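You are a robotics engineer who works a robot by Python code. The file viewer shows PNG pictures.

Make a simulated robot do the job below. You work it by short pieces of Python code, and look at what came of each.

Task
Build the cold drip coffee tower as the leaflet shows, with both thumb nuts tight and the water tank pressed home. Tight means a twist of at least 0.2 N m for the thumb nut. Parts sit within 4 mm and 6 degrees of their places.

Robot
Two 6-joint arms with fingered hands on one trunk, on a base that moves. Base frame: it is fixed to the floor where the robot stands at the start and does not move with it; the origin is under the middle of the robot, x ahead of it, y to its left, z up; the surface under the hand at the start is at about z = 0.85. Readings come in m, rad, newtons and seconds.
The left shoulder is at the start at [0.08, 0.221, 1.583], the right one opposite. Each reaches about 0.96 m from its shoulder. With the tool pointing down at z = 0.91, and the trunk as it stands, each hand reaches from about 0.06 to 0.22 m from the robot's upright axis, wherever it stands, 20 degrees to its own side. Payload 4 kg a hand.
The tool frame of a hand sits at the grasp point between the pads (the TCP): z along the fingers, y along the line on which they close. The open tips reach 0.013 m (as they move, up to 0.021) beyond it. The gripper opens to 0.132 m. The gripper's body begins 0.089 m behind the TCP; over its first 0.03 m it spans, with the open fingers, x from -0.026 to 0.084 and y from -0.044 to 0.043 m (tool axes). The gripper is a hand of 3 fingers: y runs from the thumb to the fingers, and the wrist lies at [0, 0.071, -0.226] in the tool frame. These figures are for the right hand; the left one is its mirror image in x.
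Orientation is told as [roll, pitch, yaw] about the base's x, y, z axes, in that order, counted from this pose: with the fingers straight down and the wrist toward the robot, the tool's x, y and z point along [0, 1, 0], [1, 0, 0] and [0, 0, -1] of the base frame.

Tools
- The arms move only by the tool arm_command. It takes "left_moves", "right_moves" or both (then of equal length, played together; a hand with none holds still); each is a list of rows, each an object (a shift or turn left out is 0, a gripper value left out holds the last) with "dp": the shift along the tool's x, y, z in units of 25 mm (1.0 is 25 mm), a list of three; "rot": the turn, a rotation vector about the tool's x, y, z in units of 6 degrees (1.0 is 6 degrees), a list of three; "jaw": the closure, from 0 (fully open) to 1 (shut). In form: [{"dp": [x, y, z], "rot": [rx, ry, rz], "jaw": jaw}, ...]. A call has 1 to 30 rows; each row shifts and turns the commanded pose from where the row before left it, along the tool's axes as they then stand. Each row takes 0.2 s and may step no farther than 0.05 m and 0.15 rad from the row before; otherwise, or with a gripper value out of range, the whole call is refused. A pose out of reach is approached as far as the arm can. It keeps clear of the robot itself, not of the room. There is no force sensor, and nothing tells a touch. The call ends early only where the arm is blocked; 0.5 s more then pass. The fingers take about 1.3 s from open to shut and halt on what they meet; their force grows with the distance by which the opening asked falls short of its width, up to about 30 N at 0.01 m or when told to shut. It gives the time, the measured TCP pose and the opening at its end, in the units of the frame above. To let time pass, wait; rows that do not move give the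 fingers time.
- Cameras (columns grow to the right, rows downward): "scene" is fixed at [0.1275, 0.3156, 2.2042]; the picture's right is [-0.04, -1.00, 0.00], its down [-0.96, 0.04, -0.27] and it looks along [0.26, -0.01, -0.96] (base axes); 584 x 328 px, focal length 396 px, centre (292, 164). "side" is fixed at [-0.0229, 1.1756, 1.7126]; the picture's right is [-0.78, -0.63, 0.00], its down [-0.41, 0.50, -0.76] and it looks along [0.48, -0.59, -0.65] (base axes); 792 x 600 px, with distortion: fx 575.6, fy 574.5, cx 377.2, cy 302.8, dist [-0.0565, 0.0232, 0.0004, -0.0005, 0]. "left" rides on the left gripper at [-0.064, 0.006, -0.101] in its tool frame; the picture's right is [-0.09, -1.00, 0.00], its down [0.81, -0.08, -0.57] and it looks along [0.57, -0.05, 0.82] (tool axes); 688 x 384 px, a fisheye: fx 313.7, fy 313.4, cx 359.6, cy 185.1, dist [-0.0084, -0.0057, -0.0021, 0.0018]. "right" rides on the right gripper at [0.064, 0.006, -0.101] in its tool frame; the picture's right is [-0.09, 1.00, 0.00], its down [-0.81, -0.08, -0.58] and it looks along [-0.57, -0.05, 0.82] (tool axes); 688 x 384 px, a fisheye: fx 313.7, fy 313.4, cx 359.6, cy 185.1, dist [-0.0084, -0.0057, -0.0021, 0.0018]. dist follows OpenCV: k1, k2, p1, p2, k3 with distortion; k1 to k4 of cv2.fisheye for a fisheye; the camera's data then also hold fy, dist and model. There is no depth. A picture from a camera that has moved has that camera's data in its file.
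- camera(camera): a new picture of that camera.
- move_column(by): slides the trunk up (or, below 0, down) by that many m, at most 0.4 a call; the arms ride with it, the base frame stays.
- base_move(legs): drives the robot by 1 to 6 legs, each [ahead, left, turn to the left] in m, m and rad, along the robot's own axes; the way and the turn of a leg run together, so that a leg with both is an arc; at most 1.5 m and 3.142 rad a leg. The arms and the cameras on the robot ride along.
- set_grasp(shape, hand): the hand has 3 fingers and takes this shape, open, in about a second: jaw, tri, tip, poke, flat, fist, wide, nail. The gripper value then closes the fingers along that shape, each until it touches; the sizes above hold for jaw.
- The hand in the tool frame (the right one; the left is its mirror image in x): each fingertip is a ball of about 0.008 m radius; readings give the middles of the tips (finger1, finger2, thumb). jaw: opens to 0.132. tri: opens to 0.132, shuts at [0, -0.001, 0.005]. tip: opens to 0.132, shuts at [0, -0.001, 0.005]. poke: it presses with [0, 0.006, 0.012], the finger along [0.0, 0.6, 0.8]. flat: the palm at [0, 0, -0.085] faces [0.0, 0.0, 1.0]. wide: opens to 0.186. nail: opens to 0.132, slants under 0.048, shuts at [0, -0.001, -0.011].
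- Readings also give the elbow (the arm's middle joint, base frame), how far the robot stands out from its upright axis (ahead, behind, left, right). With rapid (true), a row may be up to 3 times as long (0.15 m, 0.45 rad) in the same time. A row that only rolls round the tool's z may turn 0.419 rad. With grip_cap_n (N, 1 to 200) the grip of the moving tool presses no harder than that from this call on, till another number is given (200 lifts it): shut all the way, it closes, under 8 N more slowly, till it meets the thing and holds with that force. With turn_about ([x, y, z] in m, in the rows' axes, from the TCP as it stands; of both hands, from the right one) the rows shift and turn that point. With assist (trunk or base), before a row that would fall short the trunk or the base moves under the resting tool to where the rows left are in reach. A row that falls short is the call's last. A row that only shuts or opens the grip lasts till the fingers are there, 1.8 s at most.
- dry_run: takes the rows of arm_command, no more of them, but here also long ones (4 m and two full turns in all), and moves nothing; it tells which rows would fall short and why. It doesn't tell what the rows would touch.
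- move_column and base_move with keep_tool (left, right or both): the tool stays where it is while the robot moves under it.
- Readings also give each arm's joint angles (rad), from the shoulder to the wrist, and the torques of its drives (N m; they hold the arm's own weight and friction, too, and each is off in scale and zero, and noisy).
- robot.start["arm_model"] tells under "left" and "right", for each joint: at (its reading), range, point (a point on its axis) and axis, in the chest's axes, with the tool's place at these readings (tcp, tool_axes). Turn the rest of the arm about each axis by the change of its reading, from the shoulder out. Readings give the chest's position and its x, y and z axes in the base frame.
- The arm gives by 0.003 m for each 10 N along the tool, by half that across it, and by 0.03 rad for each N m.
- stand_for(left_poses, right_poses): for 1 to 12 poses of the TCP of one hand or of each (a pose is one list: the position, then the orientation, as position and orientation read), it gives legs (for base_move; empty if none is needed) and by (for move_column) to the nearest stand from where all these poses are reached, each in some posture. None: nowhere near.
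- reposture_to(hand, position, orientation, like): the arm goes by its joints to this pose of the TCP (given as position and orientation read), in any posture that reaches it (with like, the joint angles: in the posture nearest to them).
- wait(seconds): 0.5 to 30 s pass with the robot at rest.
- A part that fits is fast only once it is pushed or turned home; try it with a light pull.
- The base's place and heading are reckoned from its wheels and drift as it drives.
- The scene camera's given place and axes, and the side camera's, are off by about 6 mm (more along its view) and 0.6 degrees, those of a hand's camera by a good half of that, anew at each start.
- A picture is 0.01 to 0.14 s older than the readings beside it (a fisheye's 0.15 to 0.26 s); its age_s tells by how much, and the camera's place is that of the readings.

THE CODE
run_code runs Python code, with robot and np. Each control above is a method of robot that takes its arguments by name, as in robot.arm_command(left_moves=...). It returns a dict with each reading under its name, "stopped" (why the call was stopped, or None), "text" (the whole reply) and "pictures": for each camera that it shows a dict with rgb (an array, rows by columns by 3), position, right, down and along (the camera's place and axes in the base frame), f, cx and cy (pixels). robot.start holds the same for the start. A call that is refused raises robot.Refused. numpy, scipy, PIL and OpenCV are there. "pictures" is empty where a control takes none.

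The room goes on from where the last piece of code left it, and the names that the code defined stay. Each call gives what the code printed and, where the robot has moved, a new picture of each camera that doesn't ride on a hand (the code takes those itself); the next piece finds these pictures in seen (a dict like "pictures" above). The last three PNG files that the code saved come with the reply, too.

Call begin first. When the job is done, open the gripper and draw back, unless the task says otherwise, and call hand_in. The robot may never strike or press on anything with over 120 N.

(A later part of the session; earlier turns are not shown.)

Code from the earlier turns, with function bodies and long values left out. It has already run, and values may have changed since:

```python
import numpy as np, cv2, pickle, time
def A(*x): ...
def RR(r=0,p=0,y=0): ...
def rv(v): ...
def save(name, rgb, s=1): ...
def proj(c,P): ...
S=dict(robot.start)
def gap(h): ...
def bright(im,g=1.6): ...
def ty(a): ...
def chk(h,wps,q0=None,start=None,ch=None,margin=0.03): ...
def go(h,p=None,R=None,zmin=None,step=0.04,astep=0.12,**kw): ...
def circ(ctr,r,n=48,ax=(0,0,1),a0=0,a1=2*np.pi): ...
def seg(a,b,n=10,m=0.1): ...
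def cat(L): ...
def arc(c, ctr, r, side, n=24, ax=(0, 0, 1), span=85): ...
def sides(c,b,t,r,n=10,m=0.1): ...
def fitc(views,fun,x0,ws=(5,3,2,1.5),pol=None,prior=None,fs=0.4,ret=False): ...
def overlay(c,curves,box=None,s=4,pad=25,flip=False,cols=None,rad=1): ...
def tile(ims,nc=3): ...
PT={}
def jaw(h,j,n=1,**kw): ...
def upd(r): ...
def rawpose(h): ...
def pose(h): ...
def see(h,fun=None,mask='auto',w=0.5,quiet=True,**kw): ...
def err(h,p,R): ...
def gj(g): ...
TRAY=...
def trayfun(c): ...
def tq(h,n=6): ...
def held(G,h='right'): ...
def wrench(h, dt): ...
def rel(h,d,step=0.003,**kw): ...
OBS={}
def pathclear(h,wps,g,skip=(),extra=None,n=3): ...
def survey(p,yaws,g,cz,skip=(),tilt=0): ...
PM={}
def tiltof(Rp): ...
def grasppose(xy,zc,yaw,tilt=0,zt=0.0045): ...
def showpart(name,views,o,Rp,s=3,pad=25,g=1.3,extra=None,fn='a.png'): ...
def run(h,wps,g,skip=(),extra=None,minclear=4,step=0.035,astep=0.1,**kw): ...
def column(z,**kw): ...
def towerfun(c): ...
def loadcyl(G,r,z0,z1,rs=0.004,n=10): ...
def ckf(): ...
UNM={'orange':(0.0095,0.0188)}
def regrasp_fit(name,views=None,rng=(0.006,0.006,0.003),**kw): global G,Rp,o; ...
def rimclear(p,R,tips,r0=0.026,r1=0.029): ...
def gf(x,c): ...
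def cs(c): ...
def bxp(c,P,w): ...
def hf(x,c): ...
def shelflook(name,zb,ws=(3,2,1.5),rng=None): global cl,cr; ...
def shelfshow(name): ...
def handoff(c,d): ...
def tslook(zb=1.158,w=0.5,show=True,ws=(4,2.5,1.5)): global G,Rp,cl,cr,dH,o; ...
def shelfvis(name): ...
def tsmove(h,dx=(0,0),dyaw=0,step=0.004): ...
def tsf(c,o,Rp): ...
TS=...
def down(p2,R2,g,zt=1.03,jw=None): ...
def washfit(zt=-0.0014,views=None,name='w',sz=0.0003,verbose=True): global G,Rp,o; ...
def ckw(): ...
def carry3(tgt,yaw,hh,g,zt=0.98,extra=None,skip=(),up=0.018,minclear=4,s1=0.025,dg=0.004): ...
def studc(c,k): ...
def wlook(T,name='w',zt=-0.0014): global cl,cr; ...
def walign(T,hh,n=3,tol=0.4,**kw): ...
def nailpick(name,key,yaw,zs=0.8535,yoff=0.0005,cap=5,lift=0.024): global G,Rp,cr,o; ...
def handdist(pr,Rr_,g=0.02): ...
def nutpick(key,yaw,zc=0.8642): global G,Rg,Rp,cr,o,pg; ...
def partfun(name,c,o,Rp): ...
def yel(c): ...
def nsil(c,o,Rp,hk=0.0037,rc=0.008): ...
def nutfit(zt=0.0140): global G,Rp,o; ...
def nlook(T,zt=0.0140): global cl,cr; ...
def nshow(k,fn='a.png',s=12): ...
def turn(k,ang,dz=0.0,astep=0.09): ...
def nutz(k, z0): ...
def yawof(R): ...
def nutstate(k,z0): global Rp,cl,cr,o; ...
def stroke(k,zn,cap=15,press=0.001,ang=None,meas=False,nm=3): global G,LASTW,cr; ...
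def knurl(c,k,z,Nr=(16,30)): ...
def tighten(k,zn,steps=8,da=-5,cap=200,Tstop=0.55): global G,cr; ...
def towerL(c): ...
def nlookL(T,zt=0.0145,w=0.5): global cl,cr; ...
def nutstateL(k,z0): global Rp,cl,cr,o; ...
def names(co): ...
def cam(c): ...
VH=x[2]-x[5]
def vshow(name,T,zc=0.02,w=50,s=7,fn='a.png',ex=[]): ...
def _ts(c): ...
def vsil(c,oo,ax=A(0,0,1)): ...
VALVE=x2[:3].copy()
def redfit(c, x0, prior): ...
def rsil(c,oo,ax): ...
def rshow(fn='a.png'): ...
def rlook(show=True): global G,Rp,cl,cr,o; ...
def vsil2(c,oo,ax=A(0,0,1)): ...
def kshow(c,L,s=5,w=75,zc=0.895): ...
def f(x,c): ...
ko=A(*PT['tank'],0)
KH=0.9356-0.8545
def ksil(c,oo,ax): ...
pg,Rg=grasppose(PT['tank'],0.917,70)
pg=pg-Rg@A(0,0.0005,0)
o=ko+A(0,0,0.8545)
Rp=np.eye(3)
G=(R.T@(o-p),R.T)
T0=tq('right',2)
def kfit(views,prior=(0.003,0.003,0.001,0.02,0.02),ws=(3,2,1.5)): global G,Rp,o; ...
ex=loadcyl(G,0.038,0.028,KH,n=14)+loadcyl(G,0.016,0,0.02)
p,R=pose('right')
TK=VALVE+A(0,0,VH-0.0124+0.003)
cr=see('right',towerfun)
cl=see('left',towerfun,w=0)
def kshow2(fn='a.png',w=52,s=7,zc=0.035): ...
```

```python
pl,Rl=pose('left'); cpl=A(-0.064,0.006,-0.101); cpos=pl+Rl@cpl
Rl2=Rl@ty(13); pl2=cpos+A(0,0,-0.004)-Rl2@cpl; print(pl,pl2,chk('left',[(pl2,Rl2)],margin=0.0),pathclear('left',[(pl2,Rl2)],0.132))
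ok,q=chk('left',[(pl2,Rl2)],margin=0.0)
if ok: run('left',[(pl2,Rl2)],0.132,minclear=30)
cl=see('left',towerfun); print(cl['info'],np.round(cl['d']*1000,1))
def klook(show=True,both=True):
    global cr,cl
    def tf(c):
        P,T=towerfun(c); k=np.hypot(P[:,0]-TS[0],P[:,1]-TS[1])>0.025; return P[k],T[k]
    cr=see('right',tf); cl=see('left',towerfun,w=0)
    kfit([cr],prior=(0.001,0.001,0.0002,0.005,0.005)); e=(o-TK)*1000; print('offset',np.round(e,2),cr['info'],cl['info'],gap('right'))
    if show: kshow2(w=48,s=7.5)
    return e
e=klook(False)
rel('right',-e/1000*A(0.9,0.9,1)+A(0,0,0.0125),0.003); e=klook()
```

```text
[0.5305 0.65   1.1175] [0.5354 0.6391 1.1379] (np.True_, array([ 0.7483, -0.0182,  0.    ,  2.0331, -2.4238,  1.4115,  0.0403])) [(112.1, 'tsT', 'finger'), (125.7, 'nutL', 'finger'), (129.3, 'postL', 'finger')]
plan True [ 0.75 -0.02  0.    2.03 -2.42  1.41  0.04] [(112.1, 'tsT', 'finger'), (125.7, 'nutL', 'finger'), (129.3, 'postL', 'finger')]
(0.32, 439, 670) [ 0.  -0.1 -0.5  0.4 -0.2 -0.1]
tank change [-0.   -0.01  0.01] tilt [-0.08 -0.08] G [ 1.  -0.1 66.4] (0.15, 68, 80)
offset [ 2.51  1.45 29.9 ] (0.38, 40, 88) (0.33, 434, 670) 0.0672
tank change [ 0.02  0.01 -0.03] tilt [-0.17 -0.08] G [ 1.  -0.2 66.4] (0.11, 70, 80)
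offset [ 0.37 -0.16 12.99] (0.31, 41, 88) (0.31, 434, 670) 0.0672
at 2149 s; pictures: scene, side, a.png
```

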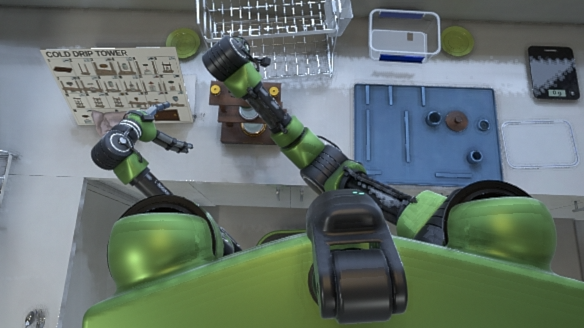

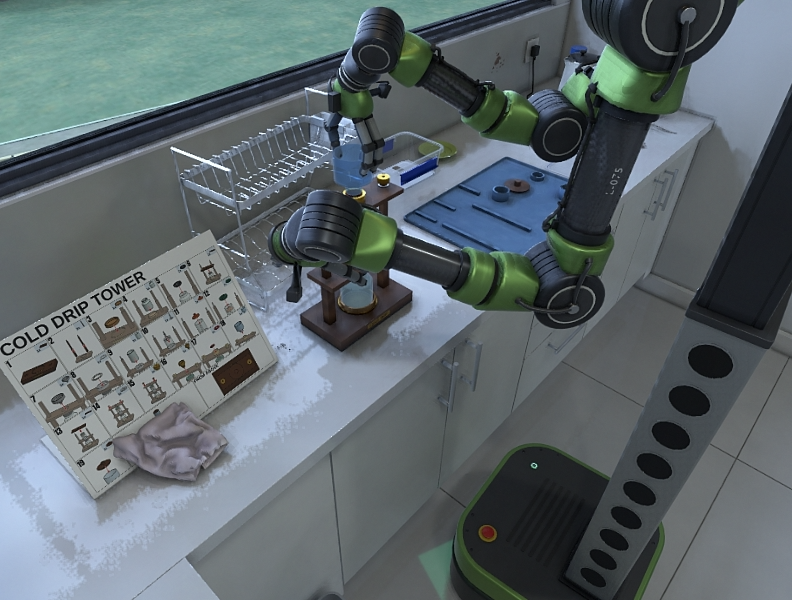

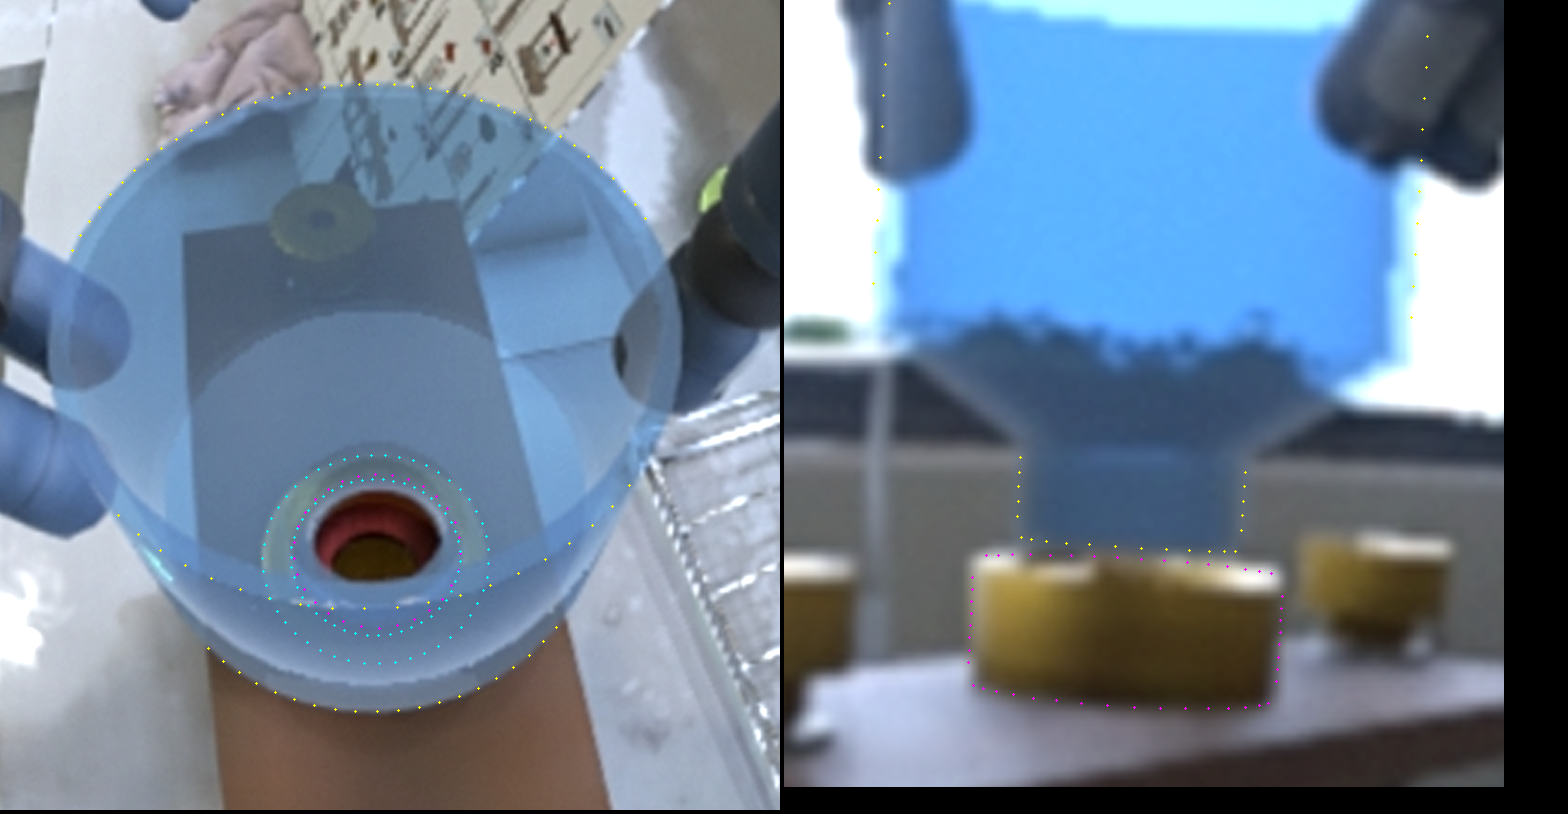

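```python
T0=tq('right',4)
for i in range(12):
    rel('right',A(0,0,-0.0013),0.002); w=wrench('right',tq('right',2)-T0); e=(held(G)[0]-TK)*1000
    print(np.round(e,1),np.round(w[:3],1),gap('right'))
    if w[2]<-3.5 or np.hypot(w[0],w[1])>4.5: break
e=klook()
```

```text
[ 1.1 -1.  10.4] [ 2.5  2.5 -0.4] 0.0672
[ 0.6  0.4 10.3] [-0.7  0.3  0.5] 0.0672
[-0.2 -0.5 10. ] [ 2.4  2.2 -0.7] 0.0672
[-0.7 -0.3  7.6] [-0.8 -1.4 -0.7] 0.0672
[ 0.4 -0.8  6. ] [ 0.  -1.1 -0.8] 0.0672
[ 0.9 -0.7  4.8] [ 1.5  0.9 -1.3] 0.0672
[ 0.1 -0.9  4. ] [ 1.9  1.5 -1.1] 0.0672
[0.1 0.1 2.3] [ 0.2  1.2 -0.7] 0.0672
[-0.6 -0.5  0.3] [-1.5 -2.2 -1.1] 0.0672
[-0.9 -1.5 -0.4] [ 0.3 -1.  -0.8] 0.0672
[-0.7 -1.4 -0.7] [ 1.  -1.5 -3.6] 0.0671
tank change [-0.01  0.04  0.26] tilt [-0.03 -0.19] G [ 0.9 -0.1 66.1] (0.12, 68, 80)
offset [-0.36 -0.81  0.32] (0.28, 39, 88) (0.31, 441, 670) 0.0671
at 2169 s; pictures: scene, side, a.png
```

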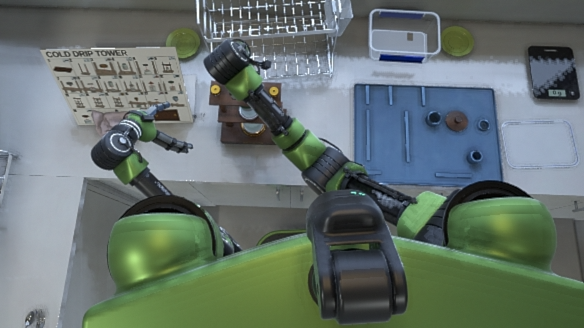

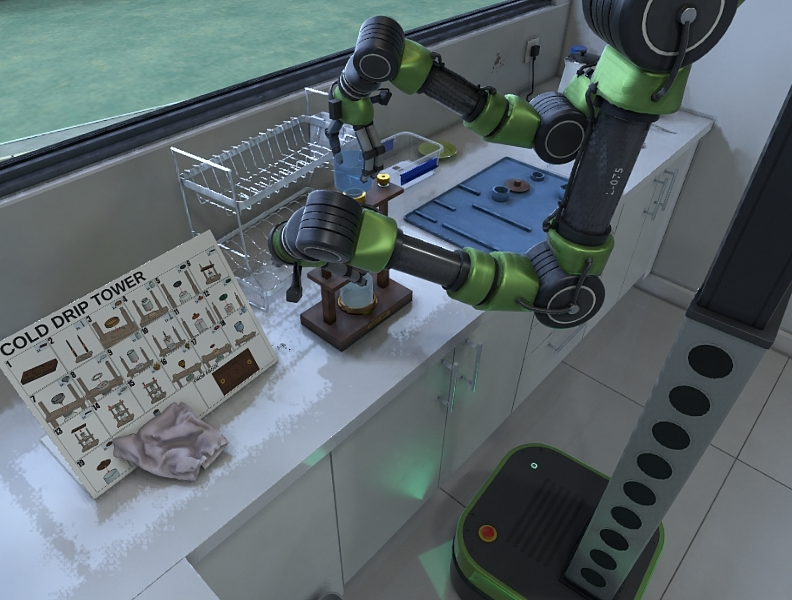

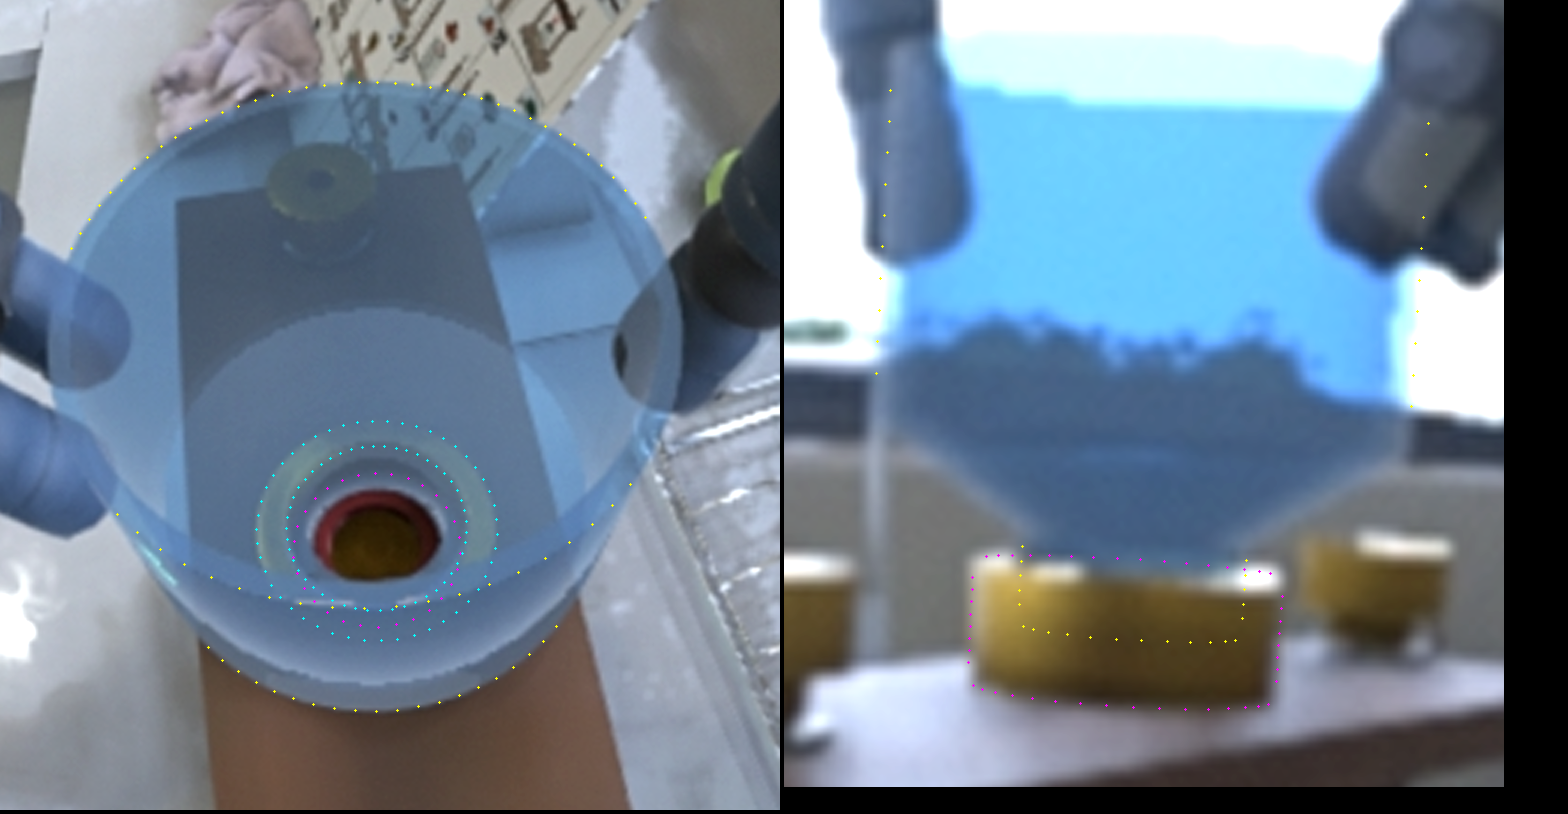

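```python
jaw('right',1.0,grip_cap_n=28); print(gap('right'),S['right_fingertips'])
def tankz():
    # height of the tank's shoulder from the left picture
    x,info=fitc([cl],lambda x,c: kcone(c,TK+A(x[0],x[1],x[2])),[0,0,0],ws=(3,2,1.5),prior=[0.001,0.001,0.003]); return np.round(x*1000,2),info
def kcone(c,oo):
    d=oo-c['position']; h=np.cross(d,A(0,0,1)); h/=np.linalg.norm(h)
    return cat([seg(oo+s*h*0.0185+A(0,0,0.0165),oo+s*h*0.035+A(0,0,0.0272),10) for s in (1,-1)])
print(tankz())
LOG=[]
for i in range(8):
    rel('right',A(0,0,-0.0015),0.002); w=wrench('right',tq('right',2)-T0); cl=see('left',towerfun,w=0)
    print(np.round(rawpose('right')[0],4),np.round(w[:3],1),gap('right'),'tank',tankz(),'tower',np.round(cl['d']*1000,1),cl['info'][1])
    if w[2]<-20 or np.hypot(w[0],w[1])>5+0.1*abs(w[2]): break
e=klook()
```

```text
0.0665 [[0.0123, 0.0422, 0.0051], [-0.0115, 0.0411, 0.0043], [-0.0004, -0.0427, 0.0045]]
(array([-0.6 , -0.26,  1.56]), (0.23, 17, 20))
[0.6297 0.4394 1.2144] [ 0.5 -1.3 -4.6] 0.066 tank (array([-0.33, -0.17,  1.41]), (0.22, 18, 20)) tower [ 0.2  0.2 -0.8  0.4 -0.5 -0.4] 430
[0.6301 0.4395 1.2141] [ -0.8  -2.6 -10.1] 0.0659 tank (array([0.03, 0.  , 1.54]), (0.22, 19, 20)) tower [ 0.1  0.2 -0.8  0.6 -0.5  0. ] 448
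[0.6297 0.4396 1.2139] [ -2.4  -2.7 -10.3] 0.0659 tank (array([-0.27, -0.14,  1.64]), (0.2, 17, 20)) tower [ 0.2  0.2 -0.7  0.3  0.2 -0.1] 442
[0.629  0.4393 1.2145] [ -1.   -2.4 -13.8] 0.066 tank (array([0.03, 0.01, 1.36]), (0.32, 18, 20)) tower [-0.3  0.2 -0.4  0.7 -0.3  0.3] 441
[0.629  0.4395 1.2144] [ -2.2  -4.7 -15.4] 0.066 tank (array([-0.25, -0.13,  1.48]), (0.22, 19, 20)) tower [-0.7 -0.1 -0.6  1.   0.  -0.3] 455
[0.6293 0.4396 1.2141] [ -4.1  -5.  -19.2] 0.0661 tank (array([0.17, 0.07, 1.49]), (0.33, 18, 20)) tower [-0.8 -0.2 -0.6  1.1 -0.7 -0.3] 434
[0.6304 0.4398 1.2135] [ -3.1  -4.6 -21.3] 0.0656 tank (array([-0.19, -0.1 ,  1.37]), (0.16, 18, 20)) tower [-0.5 -0.2 -0.5  1.   0.4  0.2] 432
tank change [-0.11 -0.08  1.5 ] tilt [-0.04  0.3 ] G [ 1.4  0.3 64.6] (0.13, 69, 80)
offset [-0.15 -0.54  0.66] (0.22, 45, 88) (0.34, 432, 670) 0.0656
at 2180 s; pictures: scene, side, a.png
```

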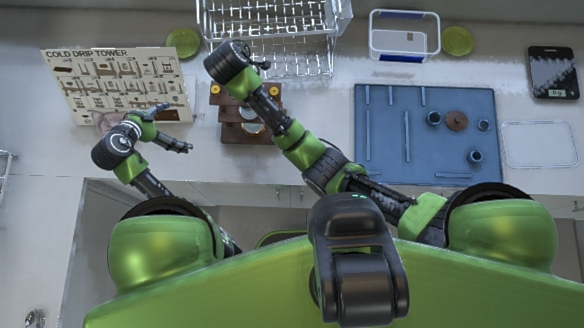

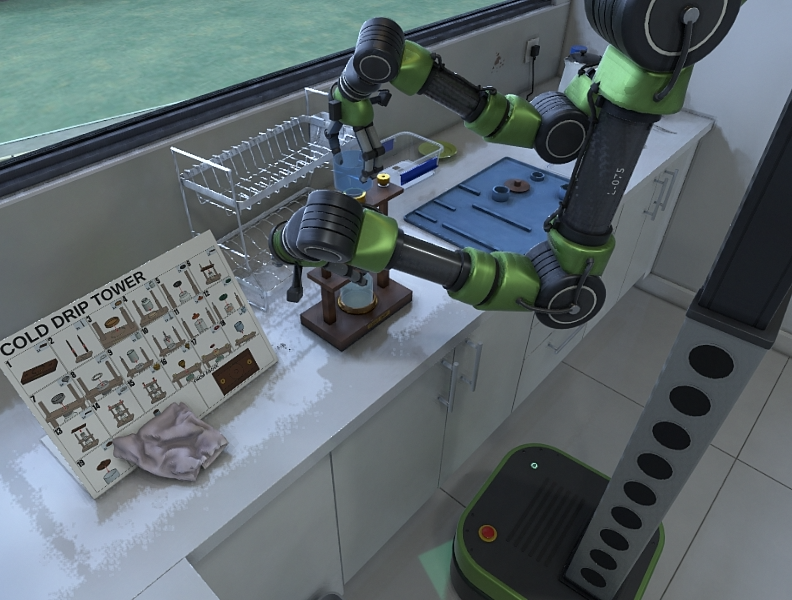

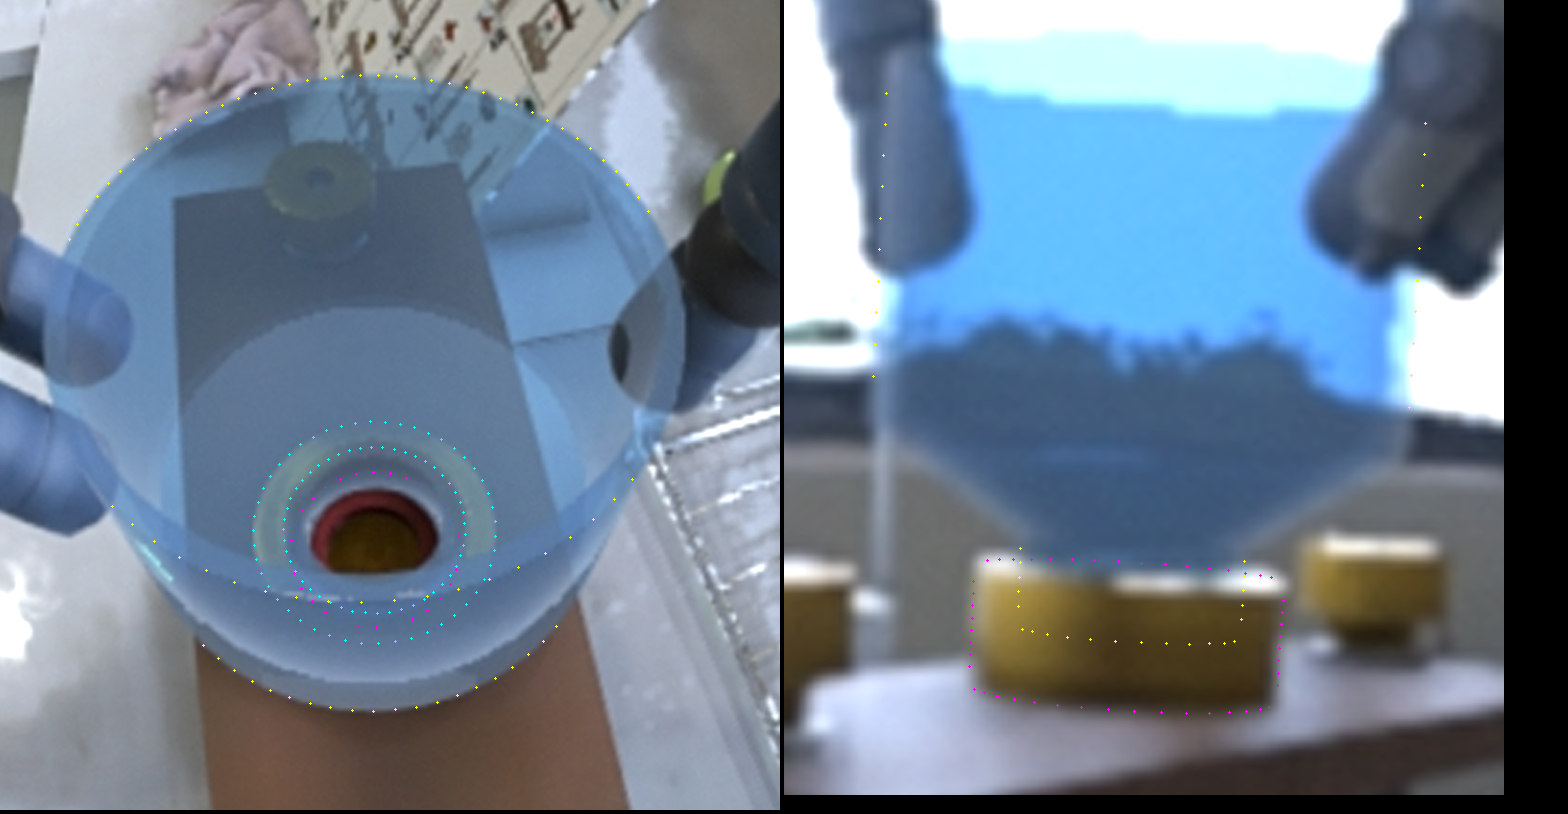

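```python
def valvez():
    x,info=fitc([cl],lambda x,c: cat([arc(c,VALVE+x,0.0221,1,16,span=70),arc(c,VALVE+x+A(0,0,VH),0.0221,1,16,span=80),sides(c,VALVE+x,VALVE+x+A(0,0,VH),0.0221,8,0.15)]),[0,0,0],ws=(3,2,1.5),prior=[0.001,0.001,0.003]); return np.round(x*1000,2),info
def lview(): 
    u=proj(cl,TK+A(0,0,0.005)); return bright(overlay(cl,[vsil(cl,VALVE)],box=(u[0]-40,u[1]-35,u[0]+40,u[1]+25),s=6,flip=True),1.25)
IM=[lview()]
for dz in (0.006,0.0045,0.002,0.0015,0.0015):
    rel('right',A(0,0,dz),0.002); w=wrench('right',tq('right',3)-T0); cl=see('left',towerfun,w=0); IM.append(lview())
    print(np.round(rawpose('right')[0],4),np.round(w[:3],1),gap('right'),'tank',tankz(),'valve',valvez(),'tower',np.round(cl['d']*1000,1))
    if w[2]>4: break
save('a.png',tile(IM,3))
```

```text
[0.6288 0.4399 1.2145] [ -1.5  -2.6 -10.8] 0.0658 tank (array([-0.3 , -0.15,  1.52]), (0.24, 18, 20)) valve (array([ 0.71, -0.89, -0.24]), (0.14, 32, 48)) tower [-0.2  0.1 -0.5  0.6  1.1 -0.2]
[0.6301 0.4397 1.2139] [-0.3 -1.9 -4.9] 0.0659 tank (array([-0.42, -0.2 ,  1.58]), (0.33, 20, 20)) valve (array([  6.6 , -14.67,  -2.03]), (0.23, 38, 48)) tower [-0.2 -0.2 -0.6  0.5  1.3 -0.2]
[0.6304 0.4401 1.2145] [-0.4 -0.8  0.8] 0.066 tank (array([-0.38, -0.19,  1.85]), (0.18, 19, 20)) valve (array([  5.94, -13.02,  -1.56]), (0.15, 41, 48)) tower [ 0.1  0.2 -0.5  0.6  0.7  0.5]
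[0.6302 0.4393 1.2174] [ 0.1 -0.2  1.2] 0.066 tank (array([3.29, 0.23, 0.91]), (0.22, 15, 20)) valve (array([ 0.97, -1.95,  0.77]), (0.34, 35, 48)) tower [ 0.   0.4 -0.4  0.2  0.3  0.4]
[0.6293 0.4391 1.2179] [1.6 1.5 1.4] 0.066 tank (array([0.68, 0.27, 0.19]), (0.39, 12, 20)) valve (array([ 1.6 , -2.74,  2.15]), (0.17, 32, 48)) tower [ 0.2  0.1 -0.4  0.8  0.5  0.4]
at 2191 s; pictures: scene, side, a.png
```

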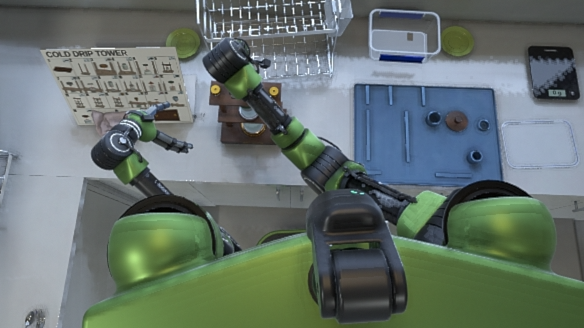

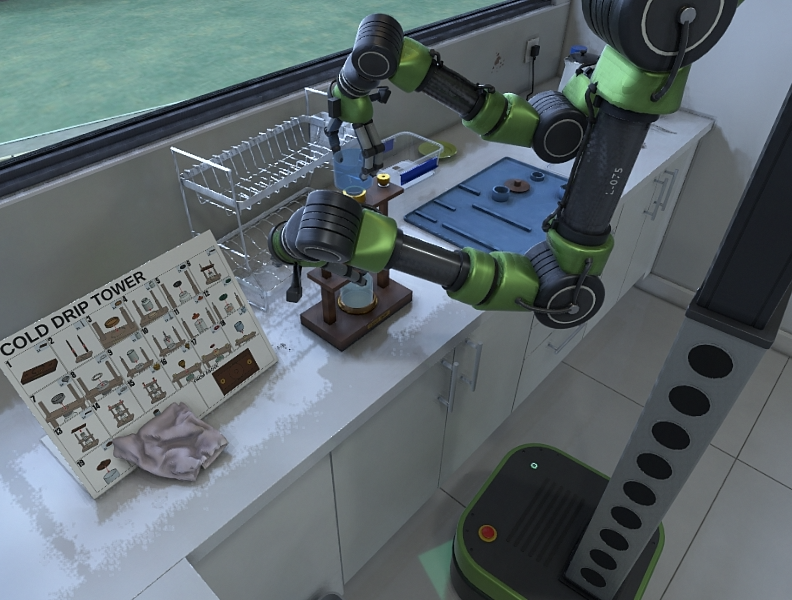

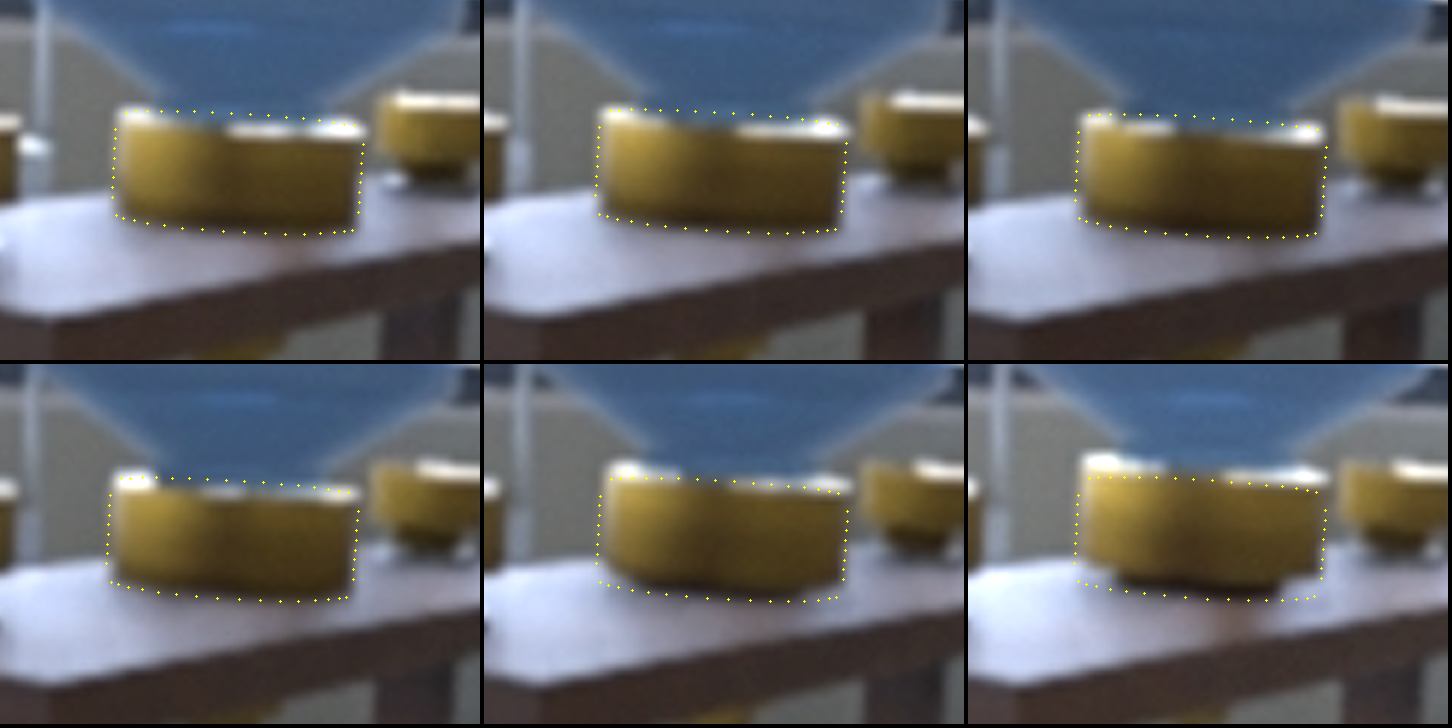

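```python
IM=[]
for dz in (-0.002,-0.002,-0.002,-0.002,-0.002):
    rel('right',A(0,0,dz),0.002); w=wrench('right',tq('right',2)-T0); cl=see('left',towerfun,w=0)
    print(np.round(rawpose('right')[0],4),np.round(w[:3],1),gap('right'),'tank',tankz(),'tower',np.round(cl['d']*1000,1))
    if w[2]<-10: break
IM.append(lview())
rel('right',A(0,0,0.0035),0.002); w=wrench('right',tq('right',2)-T0); print(np.round(w[:3],1))
jaw('right',gj(0.10)); upd(robot.wait(seconds=0.5)); print(gap('right'))
rel('right',A(0,0,0.045),0.008)
cr=see('right',towerfun); cl=see('left',towerfun,w=0); IM.append(lview()); print(cr['info'],cl['info'],tankz())
def ksil2(c,oo,ax):
    if c['h']=='right': return cat([circ(oo+ax*KH,0.0379,60,ax),circ(oo+ax*KH,0.035,40,ax),arc(c,oo+ax*0.029,0.0379,1,20,ax,span=45)])
    return cat([sides(c,oo+ax*0.030,oo+ax*KH,0.0379,10,0.1),kcone(c,oo+A(0,0,0.001)),arc(c,oo+ax*KH,0.0379,1,16,ax,span=70)])
x,info=fitc([cr,cl],lambda x,c: ksil2(c,TK+x[:3],rv(A(x[3],x[4],0))[:,2]),[0,0,0.0005,0,0],ws=(3,2,1.5),prior=[0.001,0.001,0.002,0.02,0.02]); print(np.round(x[:3]*1000,2),np.degrees(x[3:]),info)
TANK=TK+x[:3]; AXK=rv(A(x[3],x[4],0))[:,2]
u=proj(cl,TK+A(0,0,0.035))
save('a.png',tile([bright(overlay(cr,[ksil2(cr,TANK,AXK)],s=3.3,pad=25,flip=True),1.15),bright(overlay(cl,[ksil2(cl,TANK,AXK),vsil(cl,VALVE)],box=(u[0]-55,u[1]-58,u[0]+55,u[1]+58),s=6,flip=True),1.0)],2))
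```

```text
[0.6294 0.4395 1.2179] [-0.5 -0.7  1.6] 0.066 tank (array([3.28, 0.23, 0.91]), (0.23, 16, 20)) tower [ 0.   0.3 -0.4  0.2  0.3  0.6]
[0.6282 0.4397 1.2145] [-0.5 -0.5 -1.1] 0.066 tank (array([-0.3 , -0.15,  1.65]), (0.21, 20, 20)) tower [ 0.6  0.3 -0.2  0.4  2.   0.9]
[0.6287 0.44   1.2142] [-0.3 -0.1 -4.3] 0.066 tank (array([-0.5 , -0.23,  1.65]), (0.17, 18, 20)) tower [ 0.2  0.2 -0.3  0.9  0.7  0.6]
[0.6287 0.4396 1.2141] [ 0.1 -0.5 -6.7] 0.0658 tank (array([-0.52, -0.24,  1.49]), (0.18, 18, 20)) tower [ 0.3  0.3 -0.4  0.7  0.9  0.4]
[0.6293 0.4386 1.2126] [  0.5  -1.5 -10.1] 0.0658 tank (array([-0.38, -0.19,  1.56]), (0.18, 20, 20)) tower [ 0.3  0.4 -0.3  0.3  1.2  0.4]
[-0.6 -2.6 -5.1]
0.1007
(0.36, 97, 184) (0.31, 436, 670) (array([-0.33, -0.17,  1.73]), (0.18, 19, 20))
[-0.38 -0.01  0.02] [-0.0871  0.115 ] (0.27, 140, 176)
at 2204 s; pictures: scene, side, a.png
```

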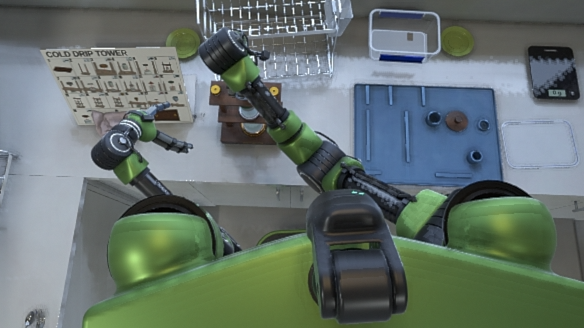

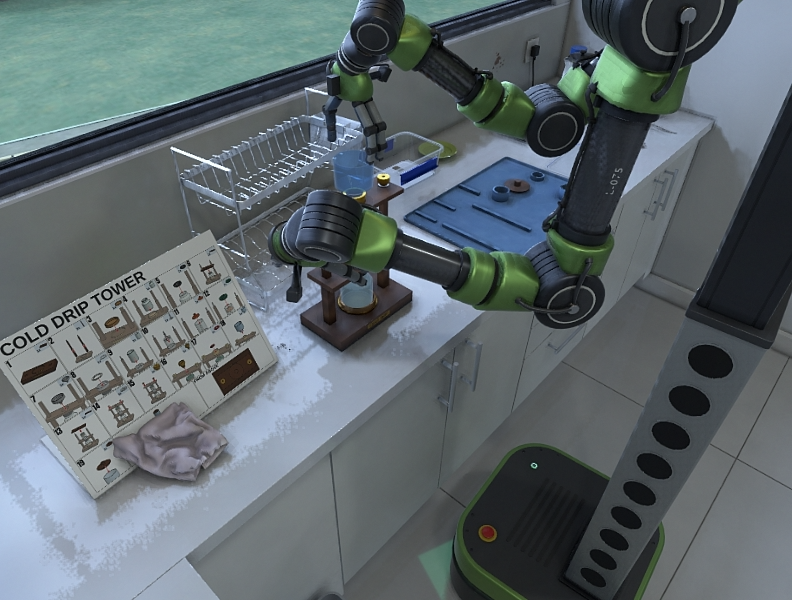

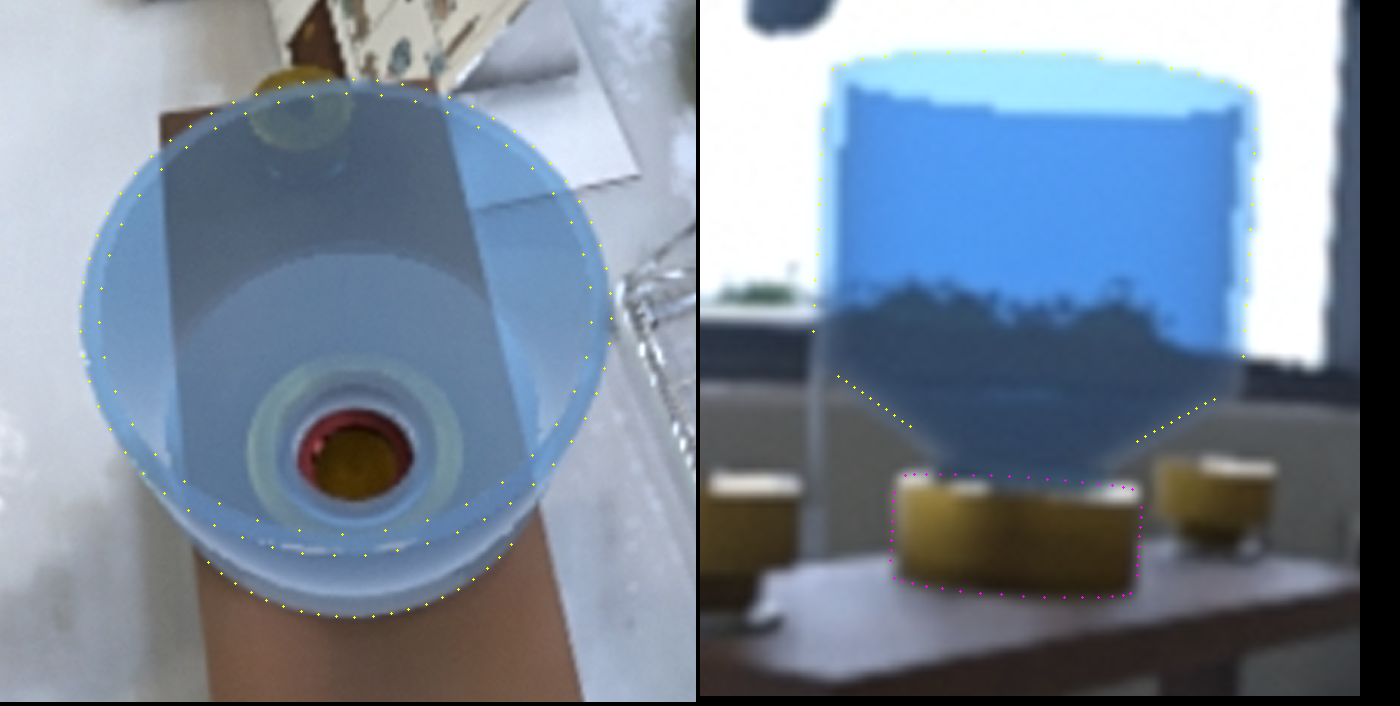

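```python
OBS['tankT']=(TANK[0],TANK[1],0.038,1.158,1.231)
def tankfeat(c):
    if c['h']=='right': return circ(TANK+A(0,0,KH),0.0379,48)
    return cat([sides(c,TANK+A(0,0,0.030),TANK+A(0,0,KH),0.0379,8,0.1)])
for cz in (1.53,1.48): survey(A(*PT['lid'],0.878),(50,70,90,110),0.04,cz,skip=('lid','knob'))
Rk=RR(0,0,80)@ty(-35); lo=A(*PT['lid'],0); cpos=lo+A(-0.165,0.03,0.975); pk=cpos-Rk@A(0.064,0.006,-0.101); print(pk)
rel('right',A(0,0,0.01),0.01)
down(pk+A(0,0,0.05),Rk,0.1)
column(1.49,keep_tool='right')
run('right',[(pk,Rk)],0.1); cr=see('right',trayfun); L1=cr; print(cr['info'],np.round(cr['d']*1000,1))
u=proj(cr,lo+A(0,0,0.865)); save('a.png',bright(overlay(cr,[],box=(u[0]-85,u[1]-55,u[0]+85,u[1]+55),s=6,flip=True),1.5))
```

```text
1.53 50 -- [(13.0, 'holderF', 'finger'), (41.9, 'holderK', 'finger'), (81.7, 'holderV', 'finger')]
1.53 70 [ 0.52  0.63  0.    0.61 -0.74 -1.21 -1.48] [(9.2, 'holderF', 'finger'), (36.5, 'holderK', 'finger'), (95.7, 'holderV', 'finger')]
1.53 90 [ 0.54  0.51  0.    0.81 -0.69 -1.04 -1.83] [(10.3, 'holderF', 'finger'), (37.1, 'holderK', 'finger'), (90.9, 'holderV', 'cam')]
1.53 110 [ 0.57  0.44  0.    0.93 -0.54 -0.87 -2.23] [(10.5, 'holderF', 'finger'), (43.5, 'holderK', 'finger'), (90.9, 'holderV', 'cam')]
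1.48 50 [ 0.52  0.66  0.    0.71 -0.68 -1.53 -1.31] [(13.0, 'holderF', 'finger'), (41.9, 'holderK', 'finger'), (81.7, 'holderV', 'finger')]
1.48 70 [ 0.52  0.55  0.    0.91 -0.7  -1.37 -1.63] [(9.2, 'holderF', 'finger'), (36.5, 'holderK', 'finger'), (95.7, 'holderV', 'finger')]
1.48 90 [ 0.54  0.46  0.    1.05 -0.64 -1.19 -1.96] [(10.3, 'holderF', 'finger'), (37.1, 'holderK', 'finger'), (90.9, 'holderV', 'cam')]
1.48 110 [ 0.57  0.4   0.    1.15 -0.48 -1.01 -2.34] [(10.5, 'holderF', 'finger'), (43.5, 'holderK', 'finger'), (90.9, 'holderV', 'cam')]
[ 0.5611 -0.2888  0.929 ]
plan True [ 0.71  0.01  0.    1.55 -0.49 -0.78 -1.66] [(28.8, 'tankT', 'finger'), (86.4, 'holderF', 'finger'), (94.2, 'holderV', 'finger')]
chest [0.0781, 0.269, 1.4914]
plan True [ 0.7  -0.    0.    1.67 -0.45 -0.88 -1.72] [(46.2, 'holderF', 'finger'), (57.9, 'holderV', 'finger'), (61.6, 'lid', 'finger')]
(0.17, 77, 88) [-0.3  0.3 -0.4  0.2  0.1  0.1]
at 2215 s; pictures: scene, side, a.png
```

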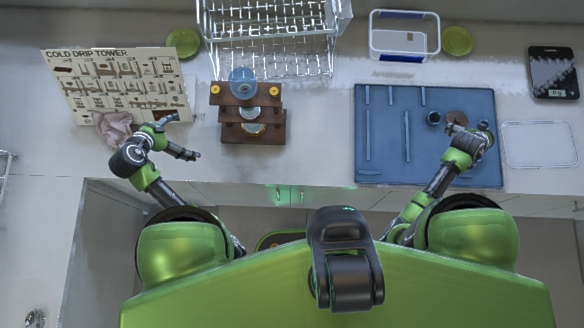

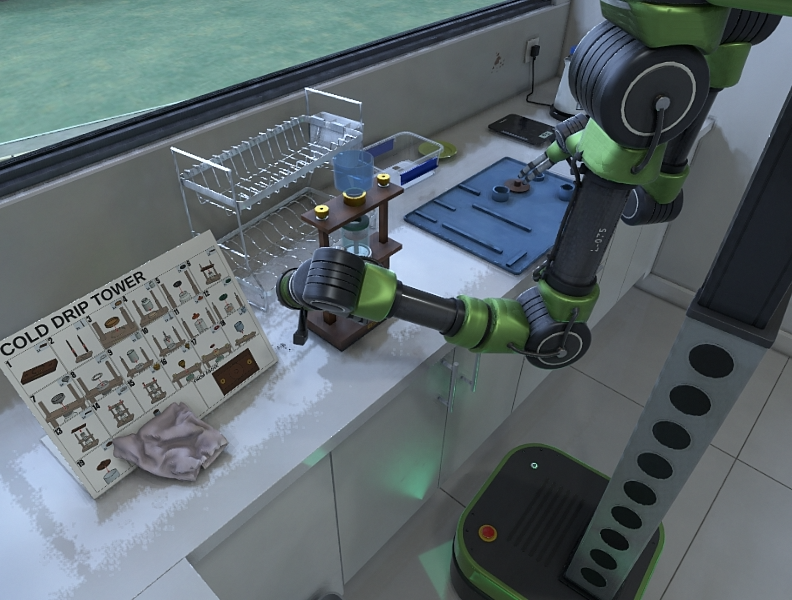

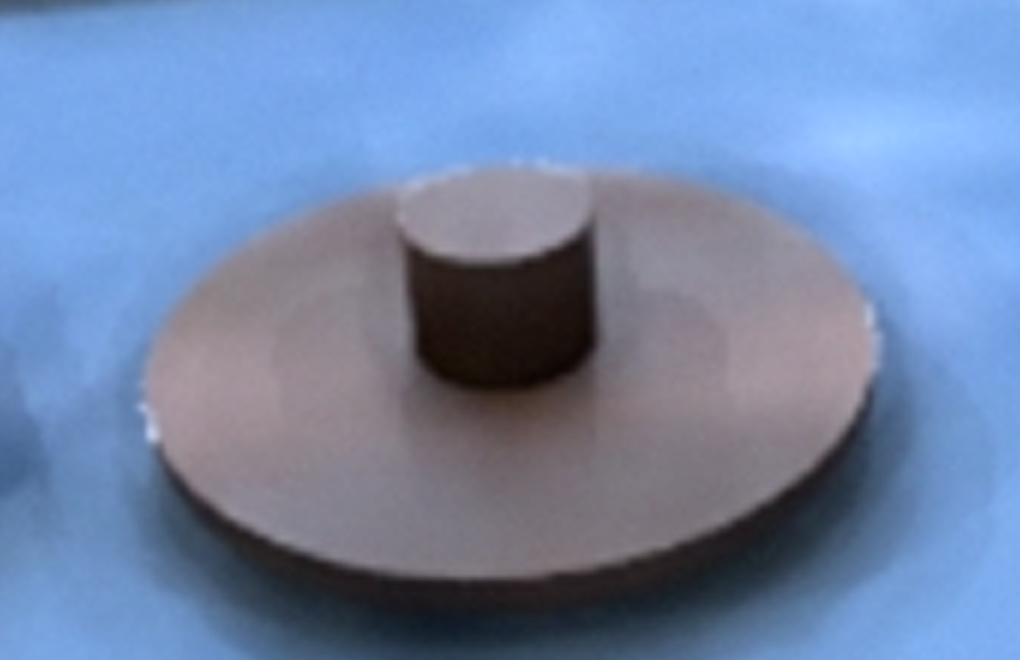

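```python
x,info=fitc([L1],lambda x,c: arc(c,lo+A(0,0,x[0]),0.039,1,24,span=55),[0.859],ws=(2.5,1.5)); print('underside',x,info)
pg,Rg=grasppose(PT['lid'],0.8735,75); pg=pg-Rg@A(0,0.0022,0)
p,R=pose('right'); run('right',[(p+A(0,0,0.02),R),(pg+A(0,0,0.045),Rg,gj(0.036)),(pg+A(0,0,0.025),Rg)],0.06)
cr=see('right',trayfun); L2=cr; print(cr['info'],err('right',pg+A(0,0,0.025),Rg),gap('right'))
def f(x,c):
    oo=A(x[0],x[1],0); return cat([circ(oo+A(0,0,x[2]),x[3],60),circ(oo+A(0,0,x[4]),x[5],30)])
x,info=fitc([L1,L2],f,[*PT['lid'],0.8633,0.039,0.879,0.01],ws=(2.5,1.5)); print(np.round(x,4),info); XL=x.copy()
ZL=0.8588
PM['lid']=[('full',x[3],x[2]-ZL),('full',x[5],x[4]-ZL)]; UNM['lid']=(0.0115,x[4]-ZL)
print(pathclear('right',[(pg,Rg)],0.036))
go('right',pg,Rg,step=0.005); cr=see('right',trayfun); print(cr['info'],err('right',pg,Rg))
o=A(x[0],x[1],ZL); Rp=np.eye(3); p,R=pose('right'); G=(R.T@(o-p),R.T); print(G[0]); showpart('lid',[cr],o,Rp,s=3.5,pad=40)
```

```text
underside [0.8588] (0.53, 14, 24)
plan True [ 0.52  0.51  0.    1.01 -0.69 -1.37 -1.74] [(20.1, 'holderF', 'finger'), (25.4, 'knob', 'finger'), (25.8, 'lid', 'finger')]
(0.23, 72, 88) (array([ 0.3295, -0.3313, -0.2669]), array([-0.4388,  0.2403, -0.3283])) 0.0345
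[ 0.6184 -0.2937  0.8633  0.039   0.8792  0.01  ] (0.19, 151, 180)
[(0.8, 'lid', 'finger'), (8.5, 'knob', 'finger'), (13.1, 'holderF', 'finger')]
(0.22, 67, 88) (array([-0.2979,  0.267 , -0.6178]), array([-0.1048,  0.0298,  0.1859]))
[0.0004 0.0023 0.0198]
at 2220 s; pictures: scene, side, a.png
```

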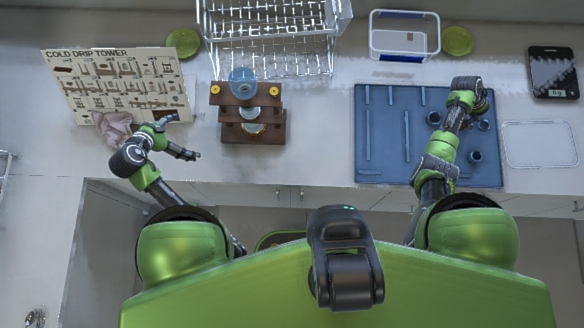

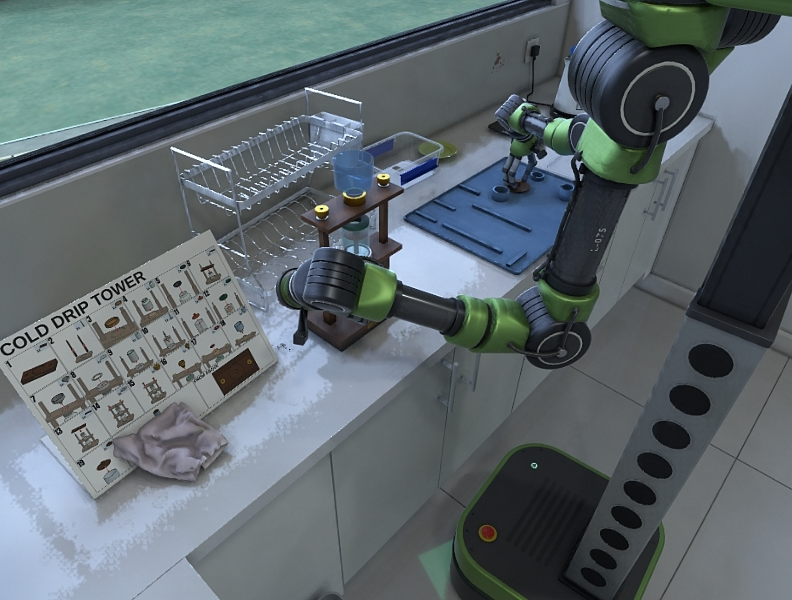

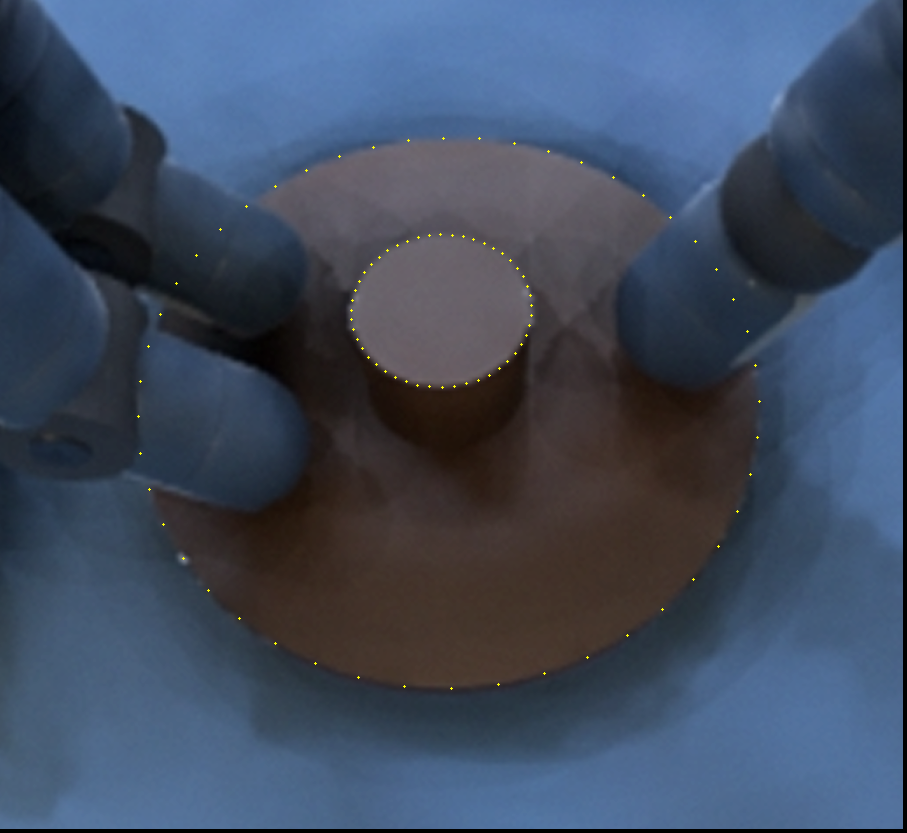

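```python
rel('right',A(0,0,-0.0012),0.002); cr=see('right',trayfun); p,R=pose('right'); G=(R.T@(o-p),R.T); print(G[0])
jaw('right',1.0,grip_cap_n=10); upd(robot.wait(seconds=0.5)); print(gap('right'),S['right_fingertips'])
TRAY.pop('lid',None); OBS.pop('lid',None); OBS.pop('knob',None)
rel('right',A(0,0,0.02),0.005); upd(robot.wait(seconds=1.0))
cr=see('right'); print(gap('right'),S['right_fingertips'])
regrasp_fit('lid',rng=(0.003,0.003,0.002),sp=(0.003,0.003,0.001)); print(G[0]); showpart('lid',[cr],o,Rp,s=3.5,pad=40)
```

```text
[0.0004 0.0021 0.0197]
0.009 [[0.0124, 0.0148, 0.0045], [-0.0119, 0.014, 0.0059], [0.0, -0.0148, 0.0048]]
0.0116 [[0.0117, 0.0134, 0.0049], [-0.0122, 0.0128, 0.0057], [-0.0001, -0.0142, 0.0042]]
lid in-hand change [ 0.34  0.25 -0.22] tilt [-0.17  0.26] (0.23, 69, 96)
[0.0007 0.0024 0.0194]
at 2226 s; pictures: scene, side, a.png
```

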